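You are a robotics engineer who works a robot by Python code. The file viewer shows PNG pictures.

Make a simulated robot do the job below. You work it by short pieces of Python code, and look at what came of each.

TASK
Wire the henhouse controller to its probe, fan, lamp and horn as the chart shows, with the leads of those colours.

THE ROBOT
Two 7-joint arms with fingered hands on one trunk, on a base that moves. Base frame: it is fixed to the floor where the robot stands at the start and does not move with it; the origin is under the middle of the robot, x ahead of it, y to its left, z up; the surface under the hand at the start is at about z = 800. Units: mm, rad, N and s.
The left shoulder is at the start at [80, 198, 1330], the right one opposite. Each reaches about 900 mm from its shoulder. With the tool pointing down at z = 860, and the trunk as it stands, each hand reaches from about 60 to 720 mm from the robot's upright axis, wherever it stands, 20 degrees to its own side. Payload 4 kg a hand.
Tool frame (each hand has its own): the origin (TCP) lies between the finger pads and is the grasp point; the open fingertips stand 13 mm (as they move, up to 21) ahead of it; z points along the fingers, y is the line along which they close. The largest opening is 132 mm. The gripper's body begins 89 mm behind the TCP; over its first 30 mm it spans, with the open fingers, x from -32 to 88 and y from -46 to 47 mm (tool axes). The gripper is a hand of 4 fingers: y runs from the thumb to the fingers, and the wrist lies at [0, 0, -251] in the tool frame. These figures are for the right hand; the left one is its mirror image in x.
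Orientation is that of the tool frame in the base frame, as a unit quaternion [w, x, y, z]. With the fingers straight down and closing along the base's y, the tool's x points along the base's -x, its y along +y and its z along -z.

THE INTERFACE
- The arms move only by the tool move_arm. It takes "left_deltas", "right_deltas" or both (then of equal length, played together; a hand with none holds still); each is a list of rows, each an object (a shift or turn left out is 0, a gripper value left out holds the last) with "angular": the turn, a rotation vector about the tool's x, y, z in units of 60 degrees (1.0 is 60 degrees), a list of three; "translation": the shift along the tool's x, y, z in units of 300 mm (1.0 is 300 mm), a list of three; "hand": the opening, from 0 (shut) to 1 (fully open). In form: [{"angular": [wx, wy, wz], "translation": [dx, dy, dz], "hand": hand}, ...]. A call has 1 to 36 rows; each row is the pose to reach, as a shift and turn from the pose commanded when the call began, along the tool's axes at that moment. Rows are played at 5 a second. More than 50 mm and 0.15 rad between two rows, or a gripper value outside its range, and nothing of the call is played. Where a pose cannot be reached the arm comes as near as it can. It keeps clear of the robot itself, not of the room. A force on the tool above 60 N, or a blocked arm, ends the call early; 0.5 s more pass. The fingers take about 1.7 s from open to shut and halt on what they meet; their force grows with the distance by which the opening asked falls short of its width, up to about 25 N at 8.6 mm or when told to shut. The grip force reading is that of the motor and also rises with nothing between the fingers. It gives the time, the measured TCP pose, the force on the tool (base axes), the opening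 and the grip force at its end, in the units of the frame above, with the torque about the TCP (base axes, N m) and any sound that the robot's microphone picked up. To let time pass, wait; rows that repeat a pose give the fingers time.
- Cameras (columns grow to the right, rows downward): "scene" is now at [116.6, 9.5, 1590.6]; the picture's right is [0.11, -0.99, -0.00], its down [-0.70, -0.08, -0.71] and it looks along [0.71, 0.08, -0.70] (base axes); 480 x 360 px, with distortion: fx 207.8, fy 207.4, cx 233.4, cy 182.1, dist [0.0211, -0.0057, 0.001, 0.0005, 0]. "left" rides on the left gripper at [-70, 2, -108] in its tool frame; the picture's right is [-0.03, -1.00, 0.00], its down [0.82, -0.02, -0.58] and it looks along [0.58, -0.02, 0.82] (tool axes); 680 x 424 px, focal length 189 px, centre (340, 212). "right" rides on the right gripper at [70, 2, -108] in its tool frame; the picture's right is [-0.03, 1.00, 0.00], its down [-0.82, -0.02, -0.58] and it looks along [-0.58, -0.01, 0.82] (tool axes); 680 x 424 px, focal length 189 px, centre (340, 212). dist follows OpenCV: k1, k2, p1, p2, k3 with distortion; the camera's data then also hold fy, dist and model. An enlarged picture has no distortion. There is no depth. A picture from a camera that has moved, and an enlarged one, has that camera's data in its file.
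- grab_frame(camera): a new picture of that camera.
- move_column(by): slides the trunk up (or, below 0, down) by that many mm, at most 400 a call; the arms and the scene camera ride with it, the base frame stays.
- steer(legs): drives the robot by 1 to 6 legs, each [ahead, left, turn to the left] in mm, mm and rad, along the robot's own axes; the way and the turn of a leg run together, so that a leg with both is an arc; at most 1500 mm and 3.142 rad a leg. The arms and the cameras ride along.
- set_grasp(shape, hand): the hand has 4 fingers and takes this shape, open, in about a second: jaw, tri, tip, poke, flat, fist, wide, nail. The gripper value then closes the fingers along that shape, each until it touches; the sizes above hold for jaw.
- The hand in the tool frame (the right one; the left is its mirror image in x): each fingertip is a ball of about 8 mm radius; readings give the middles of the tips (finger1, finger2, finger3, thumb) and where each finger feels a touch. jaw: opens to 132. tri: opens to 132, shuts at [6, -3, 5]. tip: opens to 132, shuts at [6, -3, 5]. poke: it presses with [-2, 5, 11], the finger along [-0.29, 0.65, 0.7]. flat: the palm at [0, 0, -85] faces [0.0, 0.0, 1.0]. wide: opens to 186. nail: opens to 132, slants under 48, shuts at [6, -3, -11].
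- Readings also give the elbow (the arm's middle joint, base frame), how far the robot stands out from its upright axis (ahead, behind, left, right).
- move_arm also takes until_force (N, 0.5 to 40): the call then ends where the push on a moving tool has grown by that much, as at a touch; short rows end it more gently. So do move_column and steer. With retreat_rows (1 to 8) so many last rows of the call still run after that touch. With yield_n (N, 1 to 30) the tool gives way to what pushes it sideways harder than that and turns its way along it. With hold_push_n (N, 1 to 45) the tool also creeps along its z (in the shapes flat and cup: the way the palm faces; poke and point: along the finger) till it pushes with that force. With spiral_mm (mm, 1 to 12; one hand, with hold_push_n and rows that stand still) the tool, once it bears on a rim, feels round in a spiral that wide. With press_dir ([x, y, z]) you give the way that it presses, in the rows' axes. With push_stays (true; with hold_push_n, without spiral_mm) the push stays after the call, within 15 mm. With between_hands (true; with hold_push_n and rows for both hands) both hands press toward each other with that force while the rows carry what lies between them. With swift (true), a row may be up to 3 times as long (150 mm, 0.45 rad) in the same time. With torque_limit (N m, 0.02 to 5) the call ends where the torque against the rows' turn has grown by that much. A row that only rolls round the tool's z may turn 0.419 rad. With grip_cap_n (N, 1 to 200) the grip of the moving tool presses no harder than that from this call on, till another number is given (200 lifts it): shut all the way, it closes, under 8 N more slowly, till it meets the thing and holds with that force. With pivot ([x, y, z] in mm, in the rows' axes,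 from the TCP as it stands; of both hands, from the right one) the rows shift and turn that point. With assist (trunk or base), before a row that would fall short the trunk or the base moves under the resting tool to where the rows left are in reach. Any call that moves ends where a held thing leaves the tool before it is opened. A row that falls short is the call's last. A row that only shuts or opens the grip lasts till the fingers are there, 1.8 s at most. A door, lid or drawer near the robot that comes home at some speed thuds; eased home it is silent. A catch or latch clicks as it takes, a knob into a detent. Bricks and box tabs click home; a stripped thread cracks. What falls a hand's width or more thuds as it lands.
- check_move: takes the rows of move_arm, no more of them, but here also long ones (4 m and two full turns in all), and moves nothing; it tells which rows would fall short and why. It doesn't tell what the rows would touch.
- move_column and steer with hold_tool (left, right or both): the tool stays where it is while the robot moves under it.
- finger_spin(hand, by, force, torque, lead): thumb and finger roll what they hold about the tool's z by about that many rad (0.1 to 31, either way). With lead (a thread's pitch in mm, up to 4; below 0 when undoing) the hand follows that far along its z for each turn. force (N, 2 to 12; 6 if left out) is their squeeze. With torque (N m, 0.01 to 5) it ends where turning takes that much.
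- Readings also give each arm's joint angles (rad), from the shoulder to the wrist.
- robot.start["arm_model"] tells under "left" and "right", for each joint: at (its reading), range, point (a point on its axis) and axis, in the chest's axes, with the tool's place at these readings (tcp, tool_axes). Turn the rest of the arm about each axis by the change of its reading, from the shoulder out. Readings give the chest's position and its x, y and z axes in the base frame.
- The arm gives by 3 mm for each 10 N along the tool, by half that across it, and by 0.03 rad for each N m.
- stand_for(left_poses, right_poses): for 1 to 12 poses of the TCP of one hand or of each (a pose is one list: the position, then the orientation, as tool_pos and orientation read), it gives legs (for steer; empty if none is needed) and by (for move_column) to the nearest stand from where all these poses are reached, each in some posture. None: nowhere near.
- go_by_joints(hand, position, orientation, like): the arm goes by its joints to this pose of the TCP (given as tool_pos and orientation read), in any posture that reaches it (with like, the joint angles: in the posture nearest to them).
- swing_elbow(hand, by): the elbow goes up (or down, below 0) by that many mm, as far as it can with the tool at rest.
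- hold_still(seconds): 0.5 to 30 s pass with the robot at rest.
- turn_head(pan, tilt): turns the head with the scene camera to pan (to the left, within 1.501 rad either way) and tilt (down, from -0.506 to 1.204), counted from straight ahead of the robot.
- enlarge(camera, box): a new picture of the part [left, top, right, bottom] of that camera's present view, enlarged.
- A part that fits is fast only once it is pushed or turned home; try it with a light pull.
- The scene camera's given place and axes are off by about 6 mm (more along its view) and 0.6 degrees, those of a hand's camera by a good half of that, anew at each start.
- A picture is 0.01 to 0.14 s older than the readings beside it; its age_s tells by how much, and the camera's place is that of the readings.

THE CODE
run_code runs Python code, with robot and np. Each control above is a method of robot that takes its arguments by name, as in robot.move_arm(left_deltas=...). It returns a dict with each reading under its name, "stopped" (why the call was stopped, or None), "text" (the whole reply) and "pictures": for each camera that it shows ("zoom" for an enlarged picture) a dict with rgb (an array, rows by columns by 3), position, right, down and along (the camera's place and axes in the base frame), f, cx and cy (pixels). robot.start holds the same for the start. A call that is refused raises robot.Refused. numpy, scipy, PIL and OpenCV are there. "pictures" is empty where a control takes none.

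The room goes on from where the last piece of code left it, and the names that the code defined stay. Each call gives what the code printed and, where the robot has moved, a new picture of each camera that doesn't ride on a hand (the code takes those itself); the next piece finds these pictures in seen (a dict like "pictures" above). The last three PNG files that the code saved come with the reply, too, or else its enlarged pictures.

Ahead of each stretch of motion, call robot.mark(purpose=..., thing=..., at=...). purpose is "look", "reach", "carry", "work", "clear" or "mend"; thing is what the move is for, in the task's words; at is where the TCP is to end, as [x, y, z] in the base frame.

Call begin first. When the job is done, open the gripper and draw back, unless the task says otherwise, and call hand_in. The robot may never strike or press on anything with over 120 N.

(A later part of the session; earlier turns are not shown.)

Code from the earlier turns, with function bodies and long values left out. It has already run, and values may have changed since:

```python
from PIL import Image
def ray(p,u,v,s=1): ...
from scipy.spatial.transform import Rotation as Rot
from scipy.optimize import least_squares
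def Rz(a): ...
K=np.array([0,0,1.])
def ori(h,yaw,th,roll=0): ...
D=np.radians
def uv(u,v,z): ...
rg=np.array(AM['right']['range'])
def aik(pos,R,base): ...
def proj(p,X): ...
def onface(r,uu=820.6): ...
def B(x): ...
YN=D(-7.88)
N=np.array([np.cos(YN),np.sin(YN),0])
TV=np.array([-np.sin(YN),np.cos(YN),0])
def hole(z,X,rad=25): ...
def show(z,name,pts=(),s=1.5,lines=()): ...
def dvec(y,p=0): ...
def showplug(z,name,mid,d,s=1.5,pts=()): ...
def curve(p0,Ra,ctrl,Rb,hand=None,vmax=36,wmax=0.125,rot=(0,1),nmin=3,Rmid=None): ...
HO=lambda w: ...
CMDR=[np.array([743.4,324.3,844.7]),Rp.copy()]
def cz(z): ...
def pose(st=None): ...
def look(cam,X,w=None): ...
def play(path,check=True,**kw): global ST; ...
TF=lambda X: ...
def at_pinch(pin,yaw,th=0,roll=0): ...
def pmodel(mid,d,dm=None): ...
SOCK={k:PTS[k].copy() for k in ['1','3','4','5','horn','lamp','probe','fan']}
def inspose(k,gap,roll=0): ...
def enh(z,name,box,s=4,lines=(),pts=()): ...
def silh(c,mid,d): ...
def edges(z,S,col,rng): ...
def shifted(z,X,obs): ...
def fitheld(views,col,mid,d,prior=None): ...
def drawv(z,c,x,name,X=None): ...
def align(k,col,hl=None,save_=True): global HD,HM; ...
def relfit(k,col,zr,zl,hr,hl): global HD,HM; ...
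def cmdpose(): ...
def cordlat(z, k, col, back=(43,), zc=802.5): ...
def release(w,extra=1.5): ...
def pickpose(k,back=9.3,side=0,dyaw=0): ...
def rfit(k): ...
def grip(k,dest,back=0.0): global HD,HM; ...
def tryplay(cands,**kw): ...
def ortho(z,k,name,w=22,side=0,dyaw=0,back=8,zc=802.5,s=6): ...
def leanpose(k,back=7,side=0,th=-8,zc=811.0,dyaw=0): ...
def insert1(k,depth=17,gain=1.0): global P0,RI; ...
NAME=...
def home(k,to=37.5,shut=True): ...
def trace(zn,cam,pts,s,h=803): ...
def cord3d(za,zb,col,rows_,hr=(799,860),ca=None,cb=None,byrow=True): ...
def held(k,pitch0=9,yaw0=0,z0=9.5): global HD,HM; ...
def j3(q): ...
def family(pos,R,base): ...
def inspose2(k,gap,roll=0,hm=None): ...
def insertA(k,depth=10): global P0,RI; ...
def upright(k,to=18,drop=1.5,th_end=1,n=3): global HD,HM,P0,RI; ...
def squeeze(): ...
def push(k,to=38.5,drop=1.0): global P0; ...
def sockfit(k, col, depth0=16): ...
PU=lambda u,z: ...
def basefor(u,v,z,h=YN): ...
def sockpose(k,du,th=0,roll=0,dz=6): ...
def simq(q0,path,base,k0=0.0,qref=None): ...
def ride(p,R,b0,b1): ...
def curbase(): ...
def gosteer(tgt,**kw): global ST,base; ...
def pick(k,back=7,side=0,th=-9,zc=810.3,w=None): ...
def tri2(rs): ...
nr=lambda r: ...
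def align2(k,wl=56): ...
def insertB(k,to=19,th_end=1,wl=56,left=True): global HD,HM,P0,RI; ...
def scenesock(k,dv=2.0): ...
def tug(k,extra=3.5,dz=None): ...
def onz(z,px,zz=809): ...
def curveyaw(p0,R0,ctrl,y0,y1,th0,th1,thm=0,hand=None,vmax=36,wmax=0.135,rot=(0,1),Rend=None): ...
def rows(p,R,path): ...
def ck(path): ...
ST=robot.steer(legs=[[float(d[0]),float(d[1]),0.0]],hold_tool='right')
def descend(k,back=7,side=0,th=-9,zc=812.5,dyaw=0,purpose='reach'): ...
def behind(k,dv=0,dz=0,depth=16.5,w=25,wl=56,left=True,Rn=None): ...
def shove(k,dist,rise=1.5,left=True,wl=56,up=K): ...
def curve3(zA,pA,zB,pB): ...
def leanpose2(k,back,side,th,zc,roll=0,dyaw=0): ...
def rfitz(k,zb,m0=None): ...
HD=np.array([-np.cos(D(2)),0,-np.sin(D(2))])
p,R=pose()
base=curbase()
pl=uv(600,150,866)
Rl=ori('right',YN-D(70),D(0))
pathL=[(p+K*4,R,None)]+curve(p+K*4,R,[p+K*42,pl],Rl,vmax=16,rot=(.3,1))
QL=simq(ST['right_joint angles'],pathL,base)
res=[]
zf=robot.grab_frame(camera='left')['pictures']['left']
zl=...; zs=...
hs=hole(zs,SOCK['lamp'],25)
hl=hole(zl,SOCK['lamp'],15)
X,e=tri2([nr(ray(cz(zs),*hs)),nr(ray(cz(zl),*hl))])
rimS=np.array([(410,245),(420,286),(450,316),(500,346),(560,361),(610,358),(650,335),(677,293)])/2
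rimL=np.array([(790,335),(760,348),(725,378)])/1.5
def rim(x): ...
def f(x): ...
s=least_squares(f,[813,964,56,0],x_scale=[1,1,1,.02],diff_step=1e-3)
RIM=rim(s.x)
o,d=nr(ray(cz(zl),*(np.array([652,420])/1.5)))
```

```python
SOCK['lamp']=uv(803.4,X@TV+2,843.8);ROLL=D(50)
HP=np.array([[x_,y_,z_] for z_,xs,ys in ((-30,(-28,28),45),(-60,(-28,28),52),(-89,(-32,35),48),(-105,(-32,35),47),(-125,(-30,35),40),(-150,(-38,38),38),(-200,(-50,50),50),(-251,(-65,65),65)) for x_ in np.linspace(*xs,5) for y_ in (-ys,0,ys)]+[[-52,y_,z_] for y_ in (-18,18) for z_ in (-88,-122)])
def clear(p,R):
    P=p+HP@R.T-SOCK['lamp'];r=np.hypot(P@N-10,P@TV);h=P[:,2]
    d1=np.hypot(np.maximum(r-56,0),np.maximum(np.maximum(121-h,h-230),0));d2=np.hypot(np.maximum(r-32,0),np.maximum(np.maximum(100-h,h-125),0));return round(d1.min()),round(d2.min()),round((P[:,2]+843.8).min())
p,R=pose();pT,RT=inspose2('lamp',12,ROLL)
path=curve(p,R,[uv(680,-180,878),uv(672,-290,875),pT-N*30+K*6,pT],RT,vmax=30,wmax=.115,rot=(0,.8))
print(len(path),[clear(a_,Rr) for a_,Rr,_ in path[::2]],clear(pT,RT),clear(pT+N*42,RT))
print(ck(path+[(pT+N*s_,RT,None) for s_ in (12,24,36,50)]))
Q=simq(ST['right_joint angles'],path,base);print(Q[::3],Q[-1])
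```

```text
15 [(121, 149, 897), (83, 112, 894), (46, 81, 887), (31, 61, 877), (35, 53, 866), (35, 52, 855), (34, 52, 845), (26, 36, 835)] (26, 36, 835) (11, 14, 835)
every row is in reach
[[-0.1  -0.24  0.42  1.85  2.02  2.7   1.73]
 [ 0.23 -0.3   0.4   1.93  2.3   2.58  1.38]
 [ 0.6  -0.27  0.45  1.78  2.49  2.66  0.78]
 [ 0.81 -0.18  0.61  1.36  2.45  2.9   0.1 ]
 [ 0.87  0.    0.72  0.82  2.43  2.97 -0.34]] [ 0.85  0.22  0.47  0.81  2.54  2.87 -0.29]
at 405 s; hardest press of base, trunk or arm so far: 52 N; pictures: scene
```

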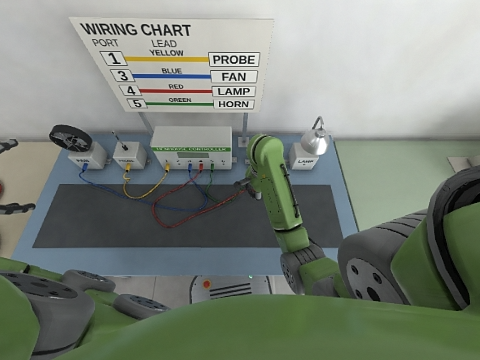

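```python
robot.mark(purpose='carry',thing=NAME['lamp'],at=pT.tolist())
play(path)
if ST['stopped']: CMDR[1]=pose(ST)[1];CMDR[0]=cmdpose()
z=held('r1',pitch0=2);zr,zl,hr,hl=align2('lamp',56)
zs=look('scene',SOCK['lamp']+K*50-N*30,100);show(zs,'c.png',s=2)
```

```text
t 408.4 stopped None tcp [ 675.1 -396.3  850.7] uvz [ 723.1 -300.   850.7] F [0.5, -1.0, -0.1] T [0.0, 0.0, 0.0] w 3.6 gf 6.1
right_fingertips: [[18.1, 5.9, 4.0], [-17.6, 11.4, 4.9], [-17.9, -13.4, 4.8], [18.4, -5.9, 4.4]]
right_touch: [-, [-19.1, 5.1, 7.0], [-19.8, -7.4, 6.9], -]
right_joint angles: [0.85, 0.183, 0.595, 0.693, 2.604, 2.784, -0.236]
hardest press of base, trunk or arm so far: 52 N
stops so far: 3
meas-cmd [1.08 0.49 0.11] [-0.04  0.33 -0.05]
fit med 0.53 [166]
held [-26.15  -1.27  10.63] rel yaw -0.4 pitch 5.0 tip px [ -5.09 228.61]
holes x1.5 [524.67 457.18] [615.3  248.25]
at 408 s; hardest press of base, trunk or arm so far: 52 N; pictures: scene, a.png, b.png, c.png
```

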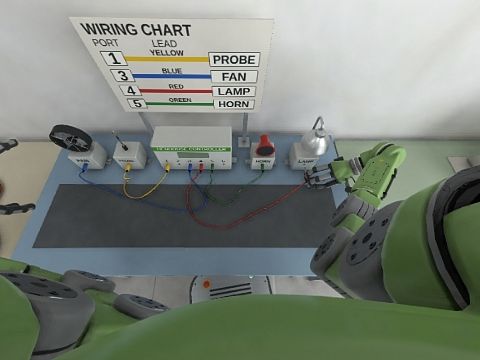

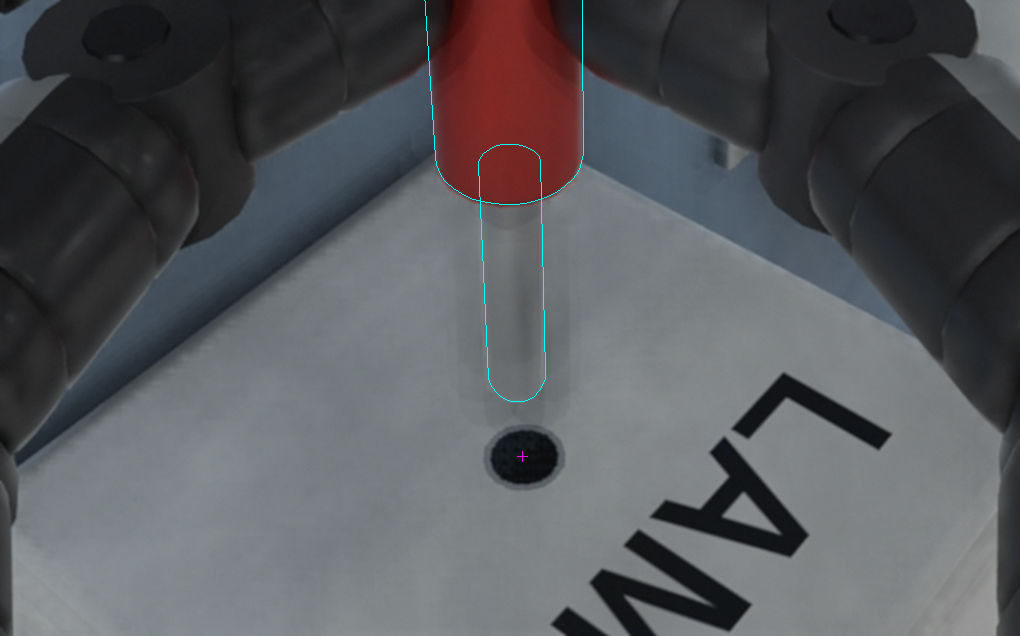

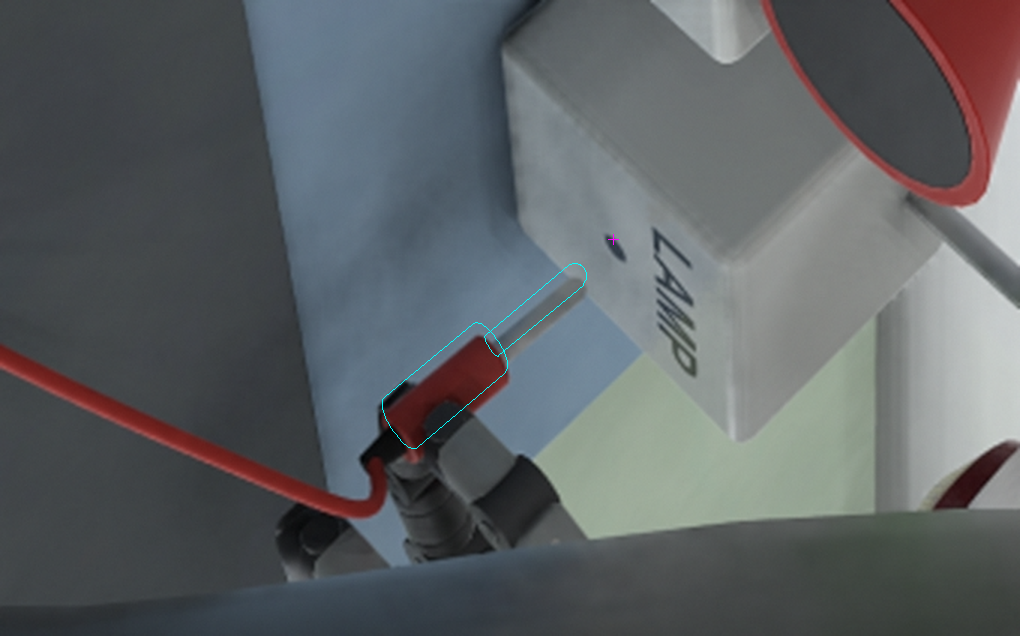

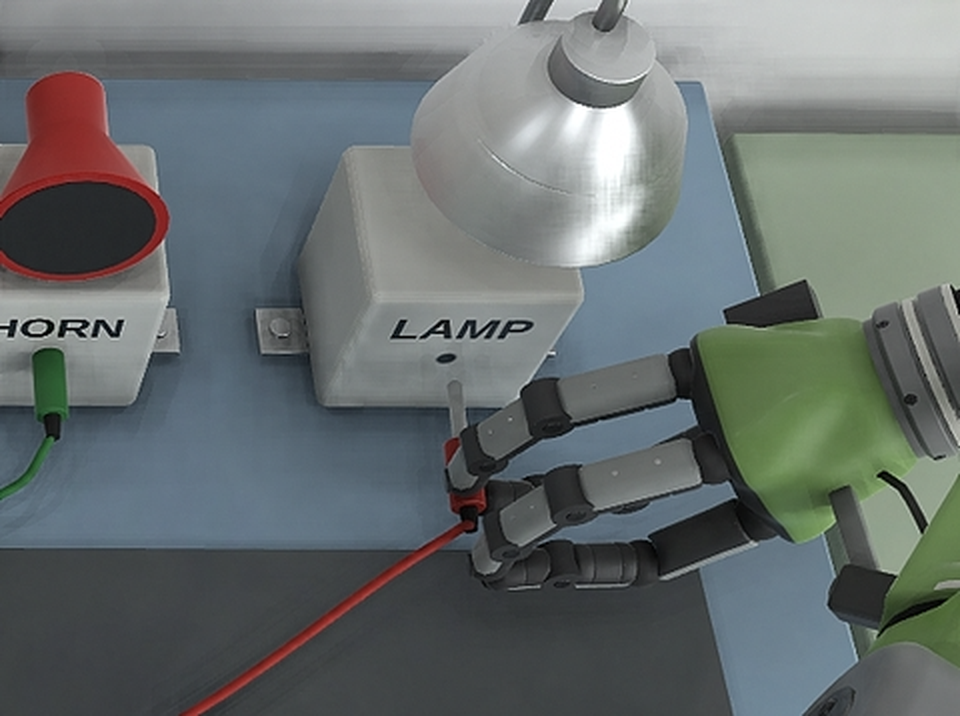

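```python
p,R=pose();Xs=onface(ray(cz(zr),*hr),SOCK['lamp']@N+(CMDR[0]-pose(ST)[0])@N)
zs=look('scene',SOCK['lamp']-N*30,60);hs=hole(zs,SOCK['lamp'],25)
views=[(zr,cz(zr)),(zl,shifted(zl,Xs,hl)),(zs,shifted(zs,Xs,hs))]
for vs in (views[:2],views):
    x=fitheld(vs,'r',p+R@np.array([-25,-1.2,9.3]),R@HD);d=dvec(*x[3:]);tip=x[:3]+44.8*d
    print('socket',B(Xs),'tip-socket',B(tip)-B(Xs),'yaw err %.1f pitch %.1f'%(np.degrees(x[3]-YN),np.degrees(x[4])),'mid tool',R.T@(x[:3]-p),R.T@d)
for (z_,c),n in zip(views,'abc'):drawv(z_,c,x,n+'.png')
```

```text
fit med 0.61 [171, 91]
socket [ 802.4 -294.3  844.6] tip-socket [-11.3  -1.    0.3] yaw err -1.6 pitch 1.8 mid tool [-24.63  -1.42   8.8 ] [-1.   -0.   -0.08]
fit med 0.57 [182, 91, 75]
socket [ 802.4 -294.3  844.6] tip-socket [-11.3  -1.1   0.3] yaw err -2.3 pitch 1.6 mid tool [-24.6   -1.02   8.99] [-1.   -0.01 -0.08]
at 408 s; hardest press of base, trunk or arm so far: 52 N; pictures: a.png, b.png, c.png
```

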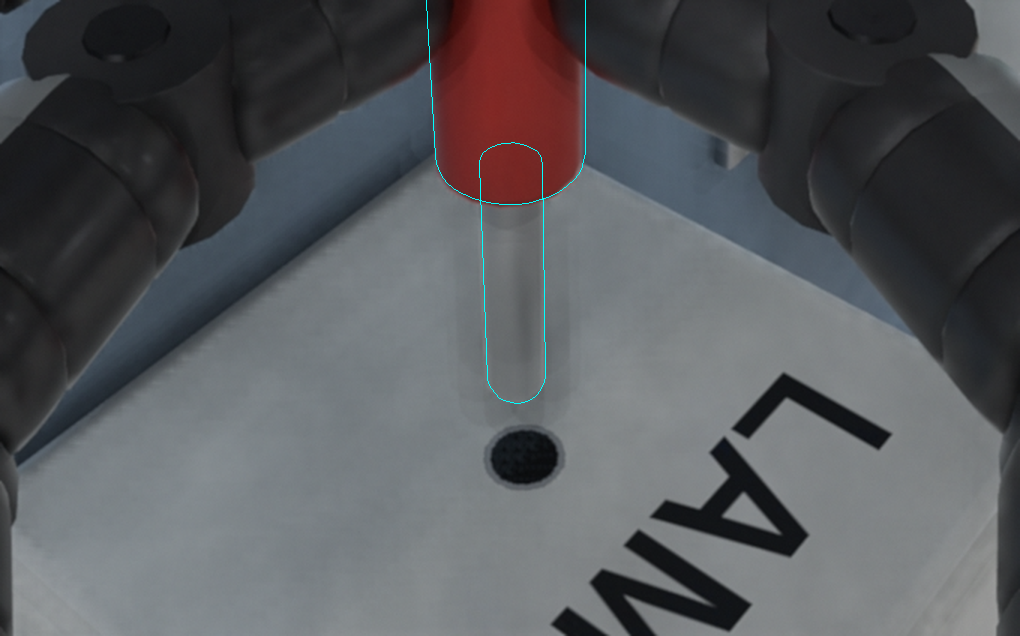

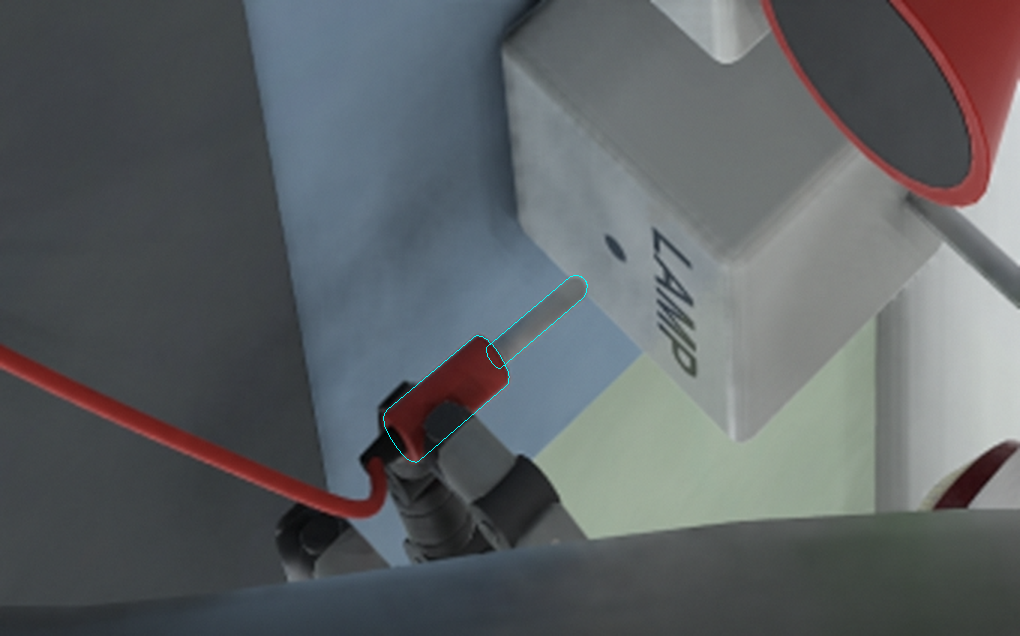

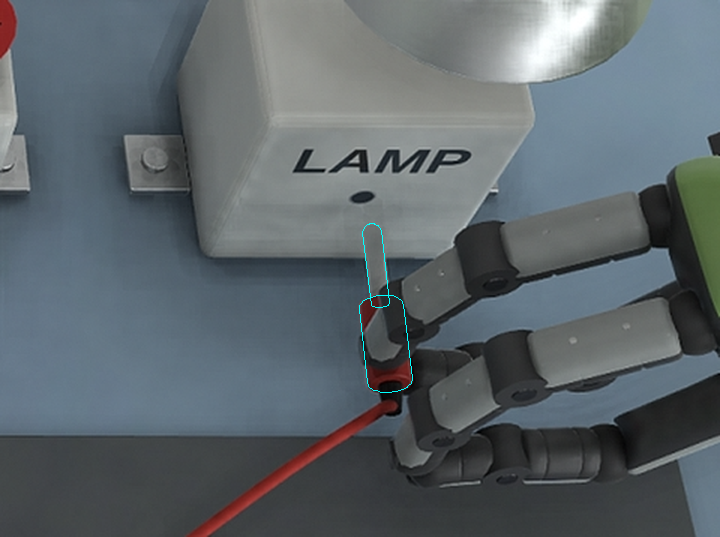

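```python
SOCK['lamp']=Xs;HM=np.array([-24.6,-1.25,8.9]);HD=np.array([-1,-.005,-.08]);HD/=np.linalg.norm(HD)
p,R=pose();d=R@HD;ax=np.cross(d,N);RI=Rot.from_rotvec(ax/np.linalg.norm(ax)*np.arcsin(np.linalg.norm(ax))).as_matrix()@R
P0=SOCK['lamp']-RI@(HM+44.8*HD);print(clear(P0+N*30,RI))
robot.mark(purpose='work',thing=NAME['lamp'],at=(P0+N*30).tolist())
play([(P0+N*s_,RI,None) for s_ in (-8,-4,0,4,8,12,15,17)],until_force=3)
if ST['stopped']: CMDR[0]=P0+N*((cmdpose()-P0)@N)
print('depth',(np.array(ST['right_tool_pos'])-P0)@N,(CMDR[0]-P0)@N)
def views3(k):
    p,R=pose();zr=look('right',SOCK[k]-N*20,150);showplug(zr,'a.png',p+R@HM,R@HD);zl=look('left',SOCK[k]-N*30,56);show(zl,'b.png');zs=look('scene',SOCK[k]+K*45-N*30,90);show(zs,'c.png',s=2)
views3('lamp')
```

```text
(11, 12, 835)
t 410.6 stopped stopped in row 8 (right hand): the force on the tool changed by as much as was asked; the commanded pose now lies on the row's line, as far along as the tool got tcp [ 698.7 -401.3  852.8] uvz [ 747.1 -301.7  852.8] F [1.2, -2.7, 2.2] T [0.0, -0.07, -0.06] w 3.8 gf 5.0
right_fingertips: [[18.1, 5.9, 4.0], [-17.9, 7.8, 2.7], [-17.7, -10.1, 3.4], [18.4, -5.9, 4.4]]
right_touch: [-, [-21.3, 5.1, 10.3], [-20.1, -6.3, 8.9], -]
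right_joint angles: [0.806, 0.358, 0.459, 0.618, 2.637, 2.726, -0.18]
hardest press of base, trunk or arm so far: 52 N
stops so far: 3
stopped in row 8 (right hand): the force on the tool changed by as much as was asked; the commanded pose now lies on the row's line, as far along as the tool got
meas-cmd [-3.6   0.67  0.36] [-0.15  0.48  0.08]
depth 13.337966869887037 11.993995059640818
at 411 s; hardest press of base, trunk or arm so far: 52 N; pictures: scene, a.png, b.png, c.png
```

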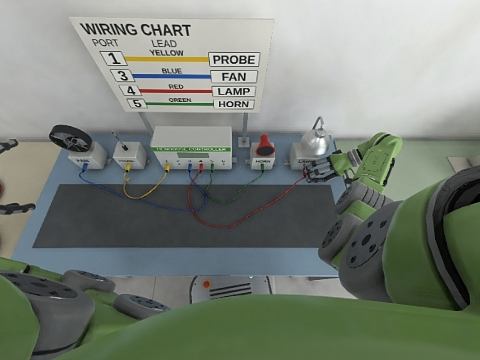

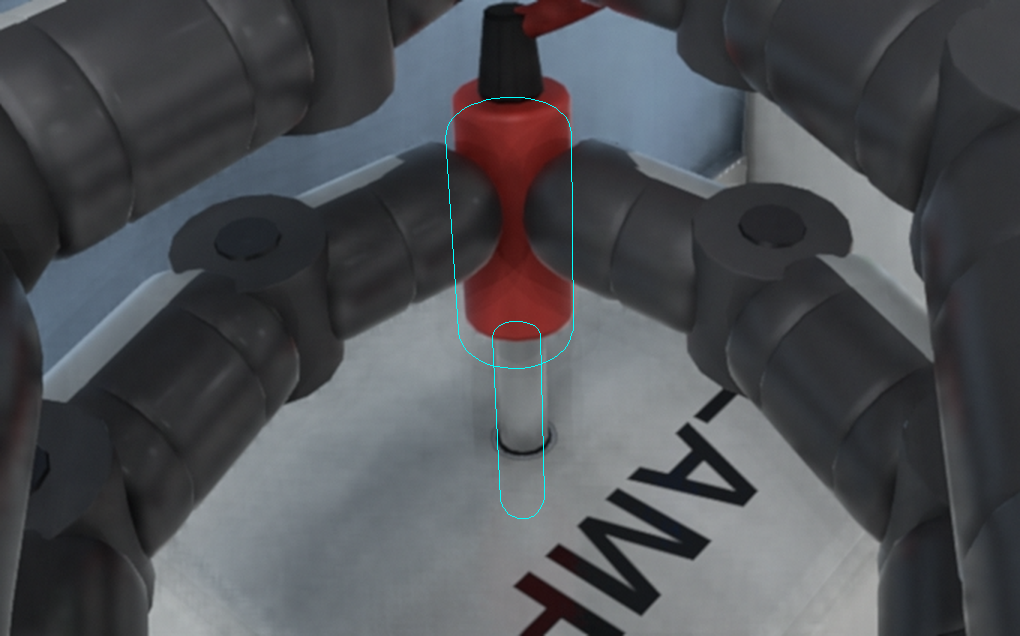

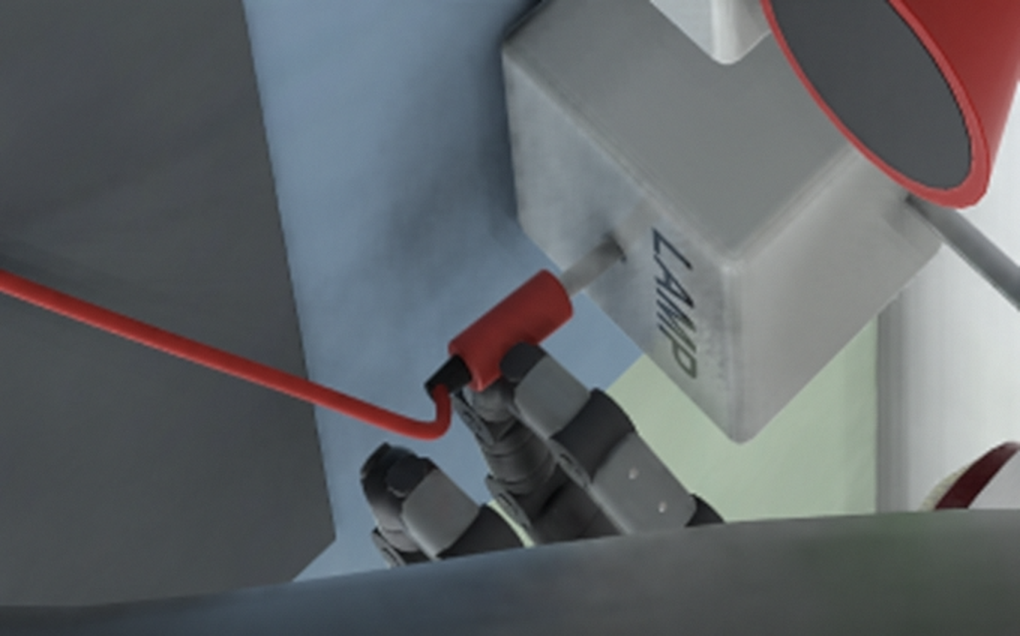

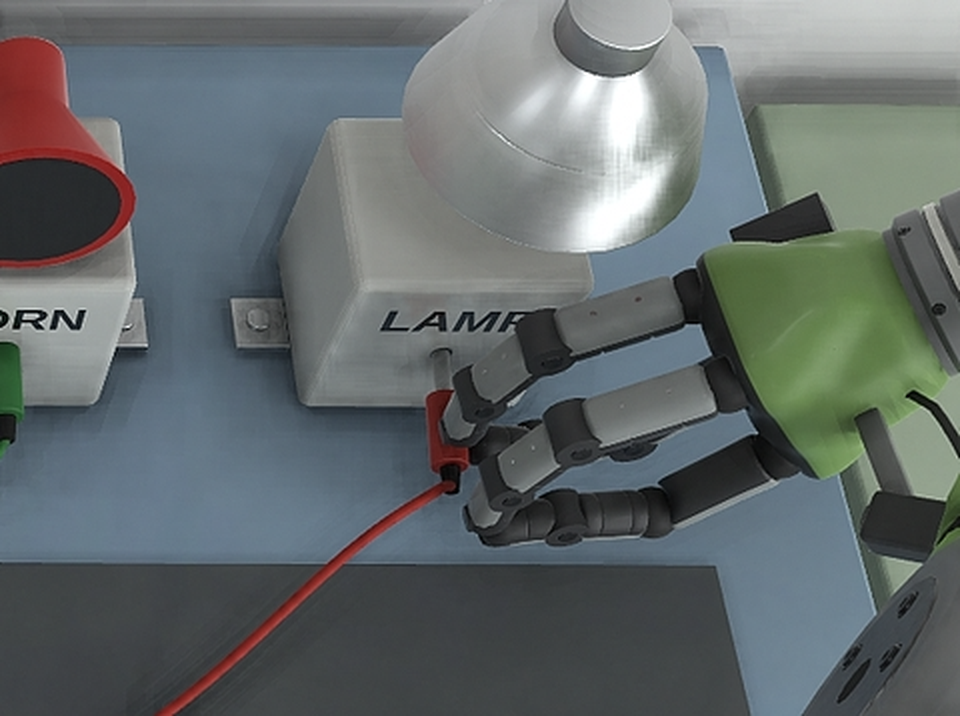

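```python
print(ST['text'])
print(CMDR, P0, RI, HM, HD)
views3('lamp')
```

```text
t: 410.6
left_tool_pos: [639.4, 403.3, 1150.6]
left_orientation: [0.257, -0.594, 0.707, -0.285]
left_ft_force: [-0.8, 1.7, -0.7]
left_wrist_torque: [-0.02, 0.02, 0.06]
left_width: 131.9
left_gripper_force: 0.0
left_shape: jaw
left_fingertips: [[-18.0, 73.7, 5.5], [18.0, 73.8, 4.9], [18.0, -74.0, 5.1], [-17.7, -74.2, 4.6]]
left_joint angles: [1.094, -0.356, 1.241, 1.63, 2.806, 2.738, -1.888]
left_elbow: [367.9, 242.6, 1102.2]
right_tool_pos: [698.7, -401.3, 852.8]
right_orientation: [-0.01, 0.042, 0.904, 0.425]
right_ft_force: [1.2, -2.7, 2.2]
right_wrist_torque: [0.0, -0.07, -0.06]
right_width: 3.8
right_gripper_force: 5.0
right_shape: tip
right_fingertips: [[18.1, 5.9, 4.0], [-17.9, 7.8, 2.7], [-17.7, -10.1, 3.4], [18.4, -5.9, 4.4]]
right_touch: [-, [-21.3, 5.1, 10.3], [-20.1, -6.3, 8.9], -]
right_joint angles: [0.806, 0.358, 0.459, 0.618, 2.637, 2.726, -0.18]
right_elbow: [480.7, -383.5, 1091.1]
right joints allow a turn about the tool's z of: [3.142, -2.967]
trunk travel left (down, up): [-748.0, 92.0]
robot x, y, heading: [254.0, -45.1, 0.021]
stands out: [484.0, 275.0, 547.0, 622.0]
chest position: [254.6, -43.8, 1338.3]
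chest axes: [[0.9998, 0.0207, -0.0015], [-0.0207, 0.9998, 0.0005], [0.0015, -0.0005, 1.0]]
head pan, tilt: [-0.148, 1.098]
hardest press of base, trunk or arm so far: 52 N
stops so far: 3
stopped in row 8 (right hand): the force on the tool changed by as much as was asked; the commanded pose now lies on the row's line, as far along as the tool got
[array([ 697.34, -401.29,  852.44]), array([[-1.  ,  0.08,  0.03],
       [ 0.07,  0.64,  0.77],
       [ 0.05,  0.77, -0.64]])] [ 685.46 -399.64  852.44] [[-1.    0.08  0.03]
 [ 0.07  0.64  0.77]
 [ 0.05  0.77 -0.64]] [-24.6   -1.25   8.9 ] [-1.   -0.   -0.08]
at 411 s; hardest press of base, trunk or arm so far: 52 N; pictures: a.png, b.png, c.png
```

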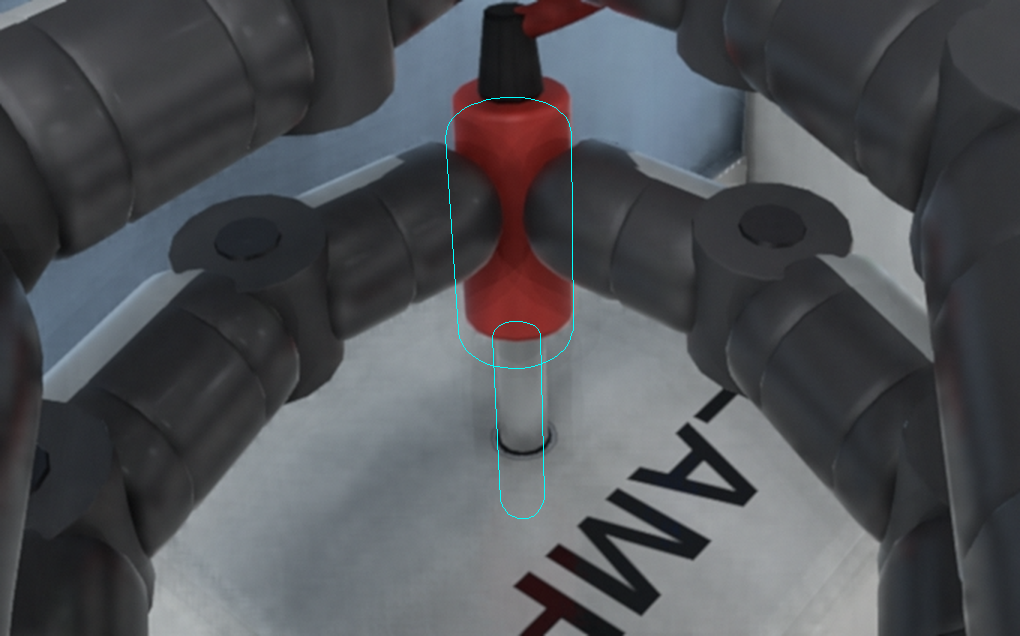

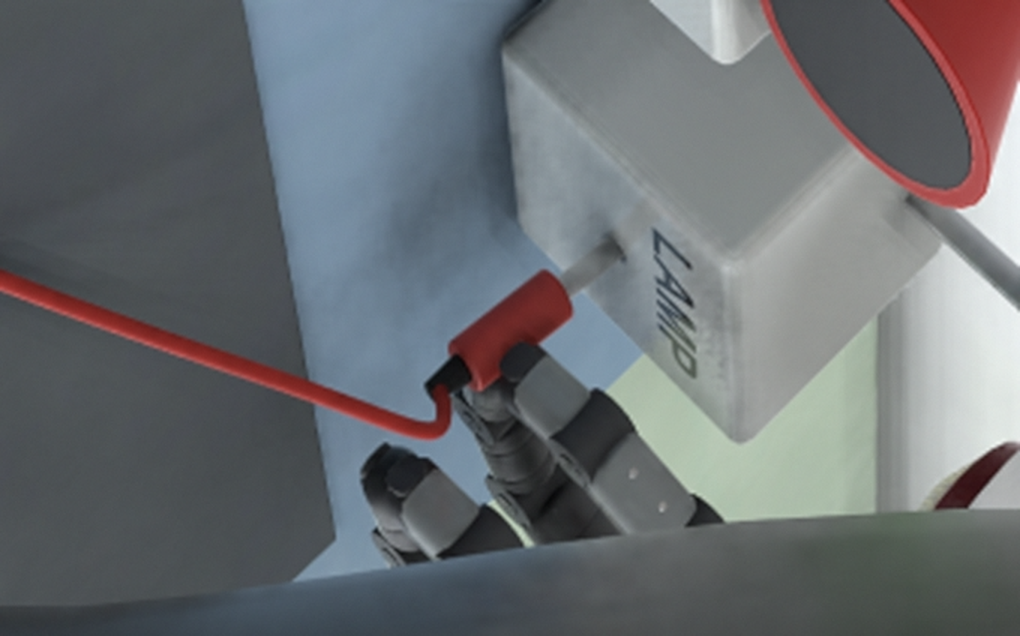

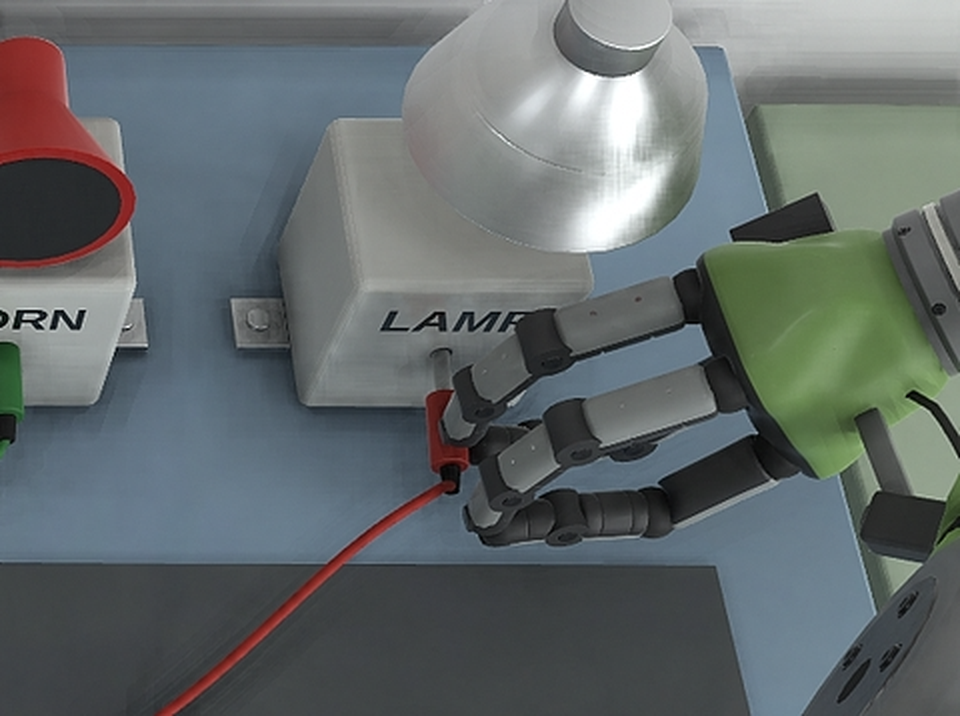

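```python
zr=look('right',SOCK['lamp']-N*20,150);zl=look('left',SOCK['lamp']-N*30,56)
pm,Rm=pose(ST)
print('sock px r',proj(cz(zr),SOCK['lamp'])*1.5,'l',proj(cz(zl),SOCK['lamp'])*1.5)
hr=np.array([523,437.5])/1.5;hl=np.array([615,249.])/1.5
Xs=onface(ray(cz(zr),*hr),SOCK['lamp']@N);print('Xs',B(Xs))
views=[(zr,cz(zr)),(zl,shifted(zl,Xs,hl))]
d0=N*1.0-Rm[:,2]*0.08;d0/=np.linalg.norm(d0)
def pr(x):
    d=dvec(*x[3:]);t=(Xs-x[:3])@N/(d@N);q=x[:3]+d*t-Xs
    return np.repeat([q@TV*1.0,q[2]*1.0],10)
x=fitheld(views,'r',Xs-d0*35,d0,pr);d=dvec(*x[3:])
print('depth',(x[:3]+44.8*d-Xs)@N,'yaw',np.degrees(x[3]-YN),'pitch',np.degrees(x[4]),'mid tool',Rm.T@(x[:3]-pm),'dir tool',Rm.T@d,'N tool',Rm.T@N,'sock tool',Rm.T@(Xs-pm))
for (z,c),n in zip(views,'ab'):drawv(z,c,x,n+'.png')
```

```text
sock px r [520.38 444.06] l [613.02 246.  ]
Xs [ 802.4 -293.2  844.1]
fit med 0.56 [135, 76]
depth 10.862136462011442 yaw -2.9244883140289093 pitch 2.7864015404892752 mid tool [-22.7   -1.28  13.18] dir tool [-0.99  0.   -0.16] N tool [-1.   -0.   -0.09] sock tool [-56.13  -1.41   7.24]
at 411 s; hardest press of base, trunk or arm so far: 52 N; pictures: a.png, b.png
```

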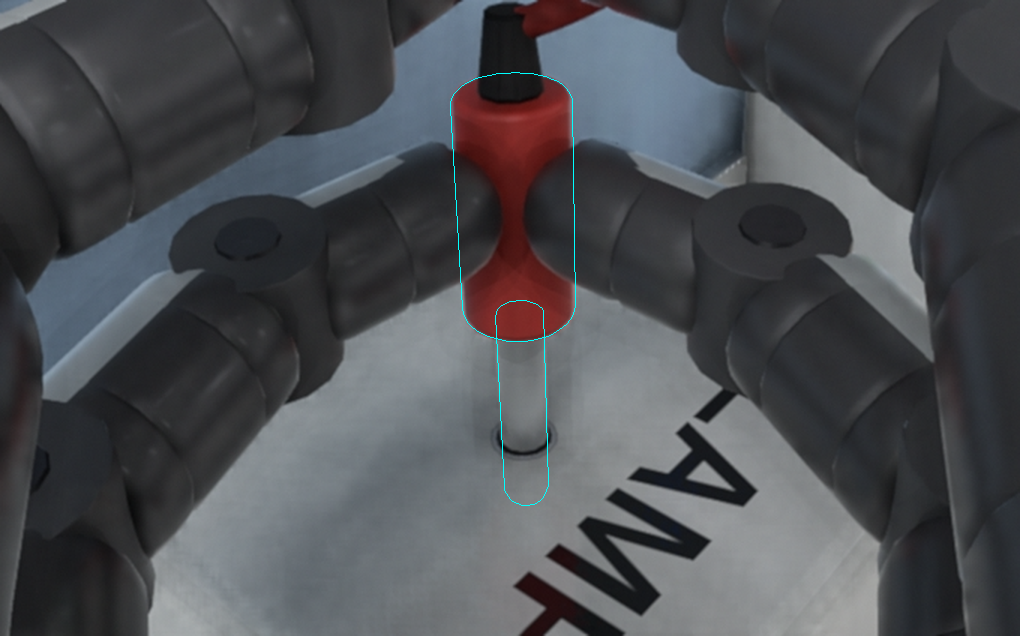

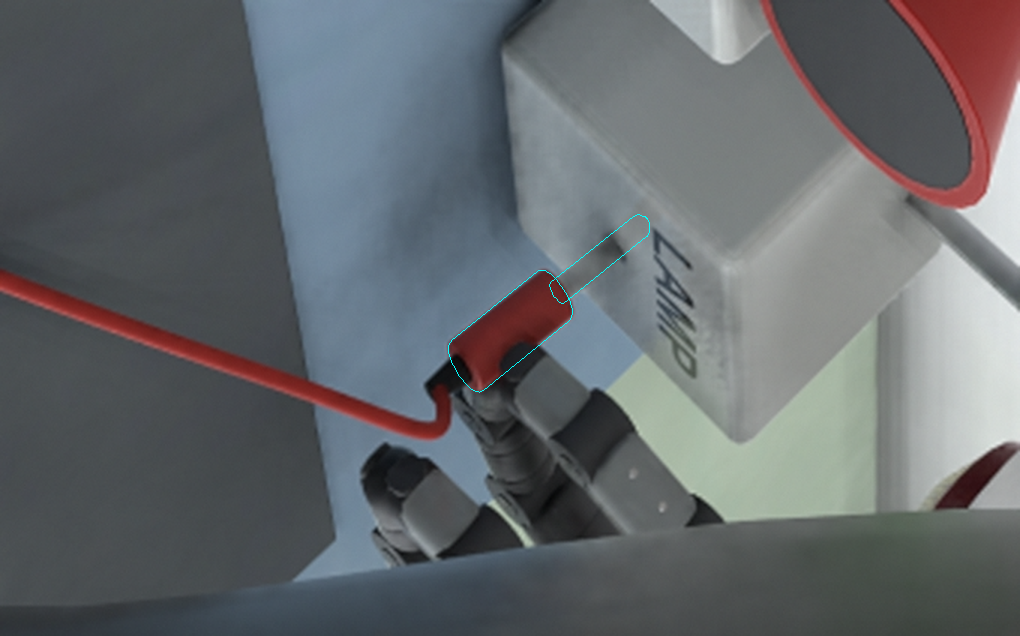

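```python
SOCK['lamp']=Xs
p,R=pose();zt=R[:,2];yt=R[:,1]
robot.mark(purpose='mend',thing='red lead, plug in the lamp socket',at=(p+zt*9-yt*.7).tolist())
seq=[(1.5,5),(3.5,8.2),(7,11.4),(9.3,11.4),(9.3,11.4),(8.8,7),(8.3,7),(8.3,7)]
play([(p+zt*a-yt*.7*min(1,a/7),R,HO(w)) for a,w in seq],check=False)
views3('lamp')
```

```text
t 413.9 stopped None tcp [ 697.  -394.3  846.7] uvz [ 744.5 -295.   846.7] F [1.0, -0.2, 0.4] T [0.03, 0.0, 0.0] w 7.7 gf 0.2
right_fingertips: [[18.0, 11.4, 5.0], [-18.4, 12.8, 6.0], [-17.9, -14.0, 5.7], [18.4, -11.4, 4.8]]
right_touch: [-, [-18.9, 7.8, 3.7], [-18.5, -6.6, 2.7], -]
right_joint angles: [0.796, 0.342, 0.443, 0.644, 2.658, 2.705, -0.155]
hardest press of base, trunk or arm so far: 52 N
stops so far: 3
meas-cmd [-0.5   1.07  0.11] [0.01 0.57 0.12]
at 414 s; hardest press of base, trunk or arm so far: 52 N; pictures: scene, a.png, b.png, c.png
```

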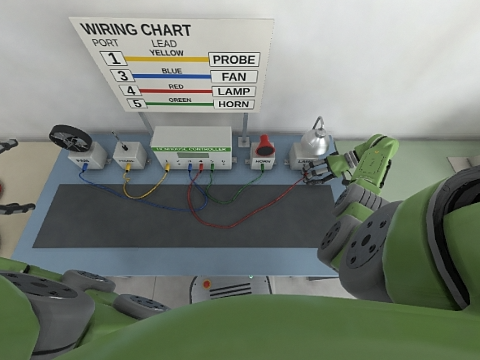

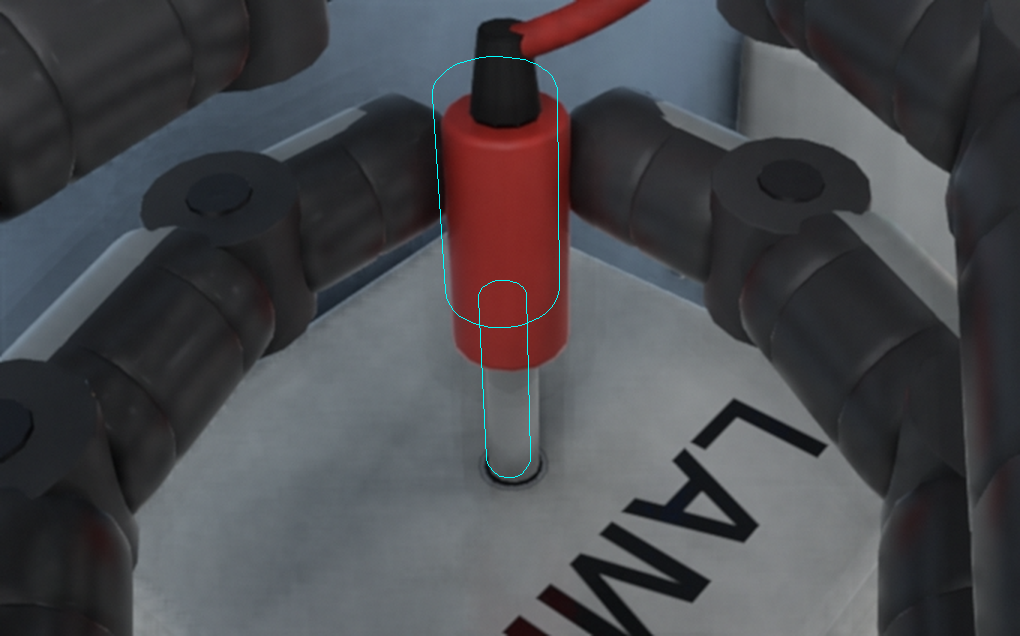

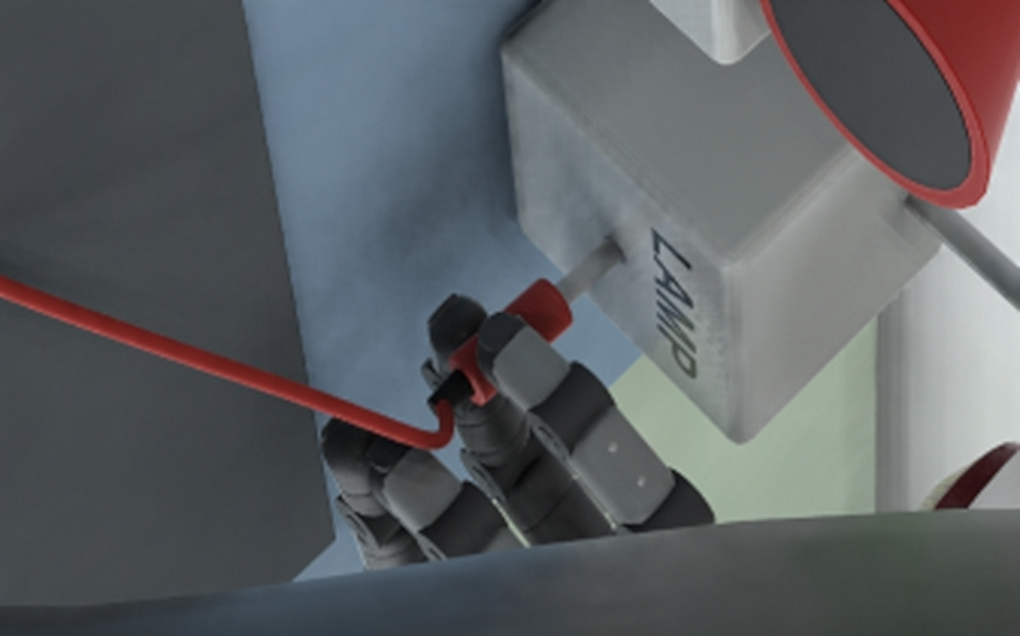

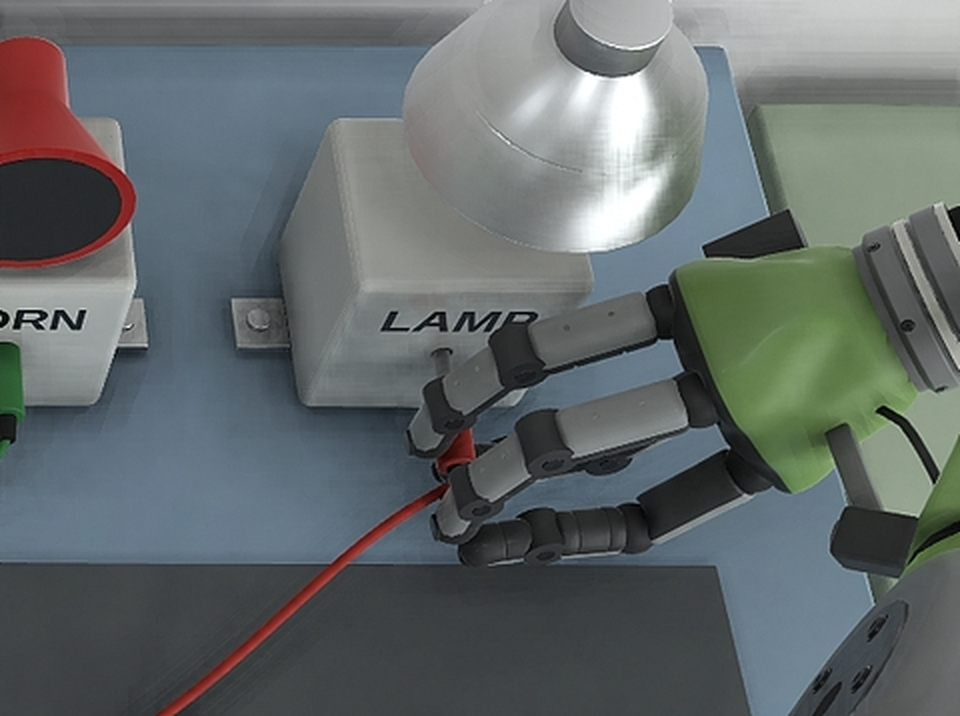

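```python
def fitin(hr,hl,d0=None,dep=11):
    zr=look('right',SOCK['lamp']-N*20,150);zl=look('left',SOCK['lamp']-N*30,56);pm,Rm=pose(ST)
    Xs=onface(ray(cz(zr),*(np.array(hr)/1.5)),SOCK['lamp']@N);print('Xs',B(Xs))
    views=[(zr,cz(zr)),(zl,shifted(zl,Xs,np.array(hl)/1.5))];d0=N if d0 is None else d0
    def pr(x):
        d=dvec(*x[3:]);t=(Xs-x[:3])@N/(d@N);q=x[:3]+d*t-Xs
        return np.repeat([q@TV*1.0,q[2]*1.0],10)
    x=fitheld(views,'r',Xs-d0*(44.8-dep),d0,pr);d=dvec(*x[3:])
    print('depth',(x[:3]+44.8*d-Xs)@N,'yaw',np.degrees(x[3]-YN),'pitch',np.degrees(x[4]),'mid tool',Rm.T@(x[:3]-pm),'dir tool',Rm.T@d,'N tool',Rm.T@N,'sock tool',Rm.T@(Xs-pm))
    for (z,c),n in zip(views,'ab'):drawv(z,c,x,n+'.png')
    return x,Xs
x,Xs=fitin((513,464),(615,249))
p,R=pose(ST)
for adv in (0,19,21):
    P=p+N*adv+HP@R.T-SOCK['lamp'];m=(abs(P@TV)<58)&(P[:,2]<45)
    print(adv,clear(p+N*adv,R),'nearest to face',(P[m]@N).max(),HP[m][np.argmax(P[m]@N)])
```

```text
Xs [ 802.4 -295.6  845.9]
fit med 0.53 [131, 82]
depth 9.984332371595901 yaw -1.0882727087986284 pitch -0.10084630688972644 mid tool [-23.12  -0.4   -1.04] dir tool [-0.99 -0.02 -0.1 ] N tool [-1.   -0.   -0.09] sock tool [-57.7   -1.19  -5.1 ]
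0 (17, 15, 830) nearest to face -24.653223647111737 [-28.   0. -60.]
19 (16, 8, 830) nearest to face -5.653223647111737 [-28.   0. -60.]
21 (16, 8, 830) nearest to face -3.653223647111722 [-28.   0. -60.]
at 414 s; hardest press of base, trunk or arm so far: 52 N; pictures: a.png, b.png
```

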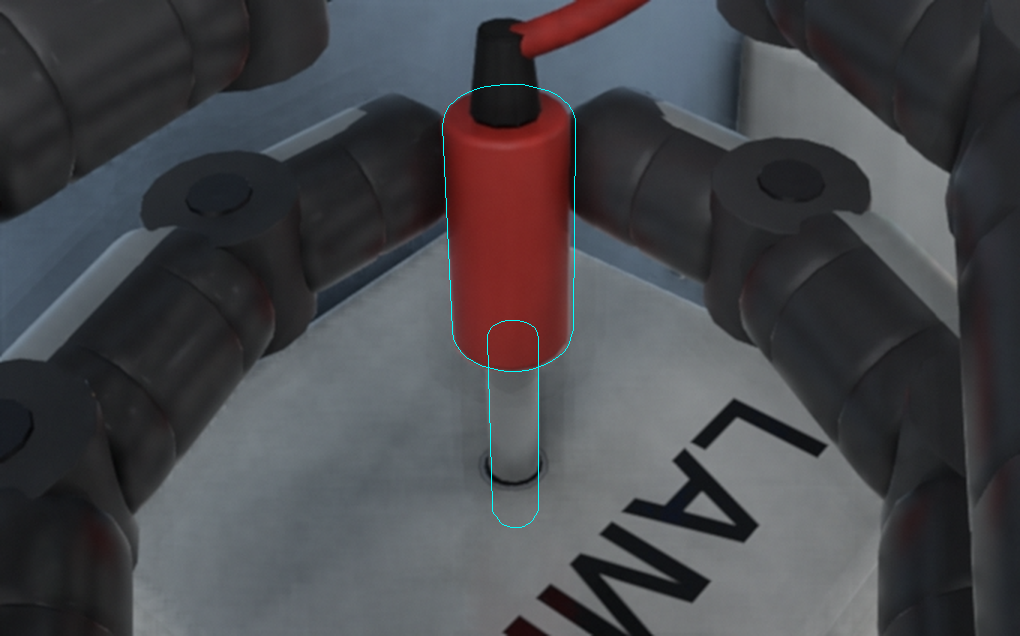

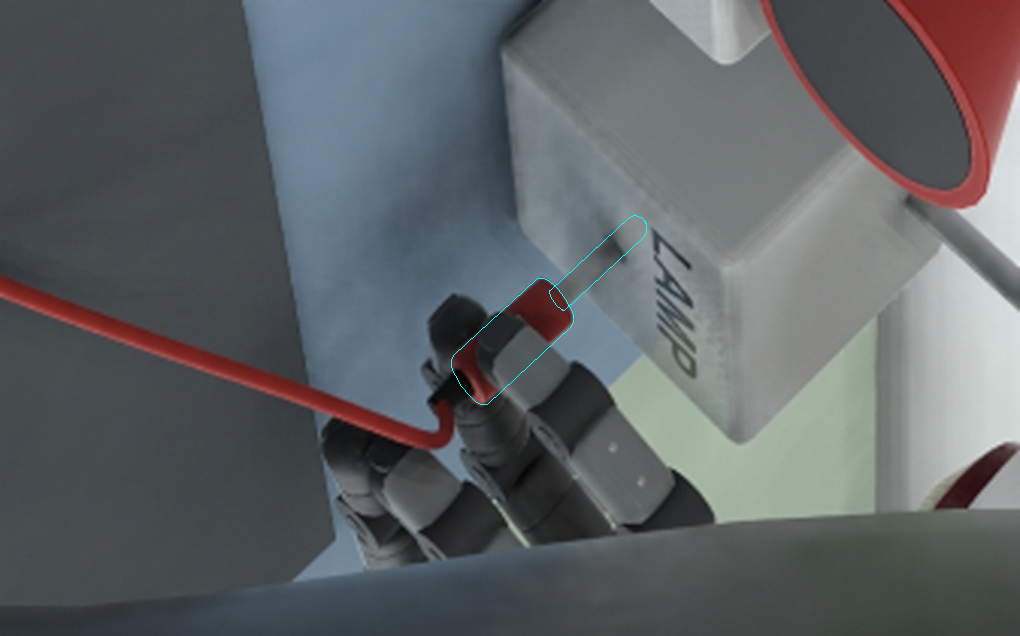

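```python
p,R=pose()
robot.mark(purpose='work',thing='red lead, plug in the lamp socket',at=(p+N*8).tolist())
play([(p+N*s_-R[:,2]*.6*min(1,s_/4),R,HO(3.8)) for s_ in (1,4,7,8)],check=False,until_force=5)
if ST['stopped']: CMDR[0]=cmdpose()
views3('lamp')
```

```text
t 415.2 stopped None tcp [ 703.8 -396.8  846.8] uvz [ 751.6 -296.6  846.8] F [-1.0, 2.3, -1.0] T [0.0, -0.02, 0.05] w 3.8 gf 0.0
right_fingertips: [[17.8, 10.1, 5.8], [-18.8, 12.9, 5.3], [-17.7, -11.7, 5.3], [18.7, -10.0, 5.0]]
right_touch: [-, [-17.6, 6.0, 2.1], [-18.4, -6.1, 2.8], -]
right_joint angles: [0.787, 0.393, 0.396, 0.628, 2.686, 2.672, -0.127]
hardest press of base, trunk or arm so far: 52 N
stops so far: 3
meas-cmd [-1.61  0.12 -0.17] [0.02 0.83 0.12]
at 415 s; hardest press of base, trunk or arm so far: 52 N; pictures: scene, a.png, b.png, c.png
```

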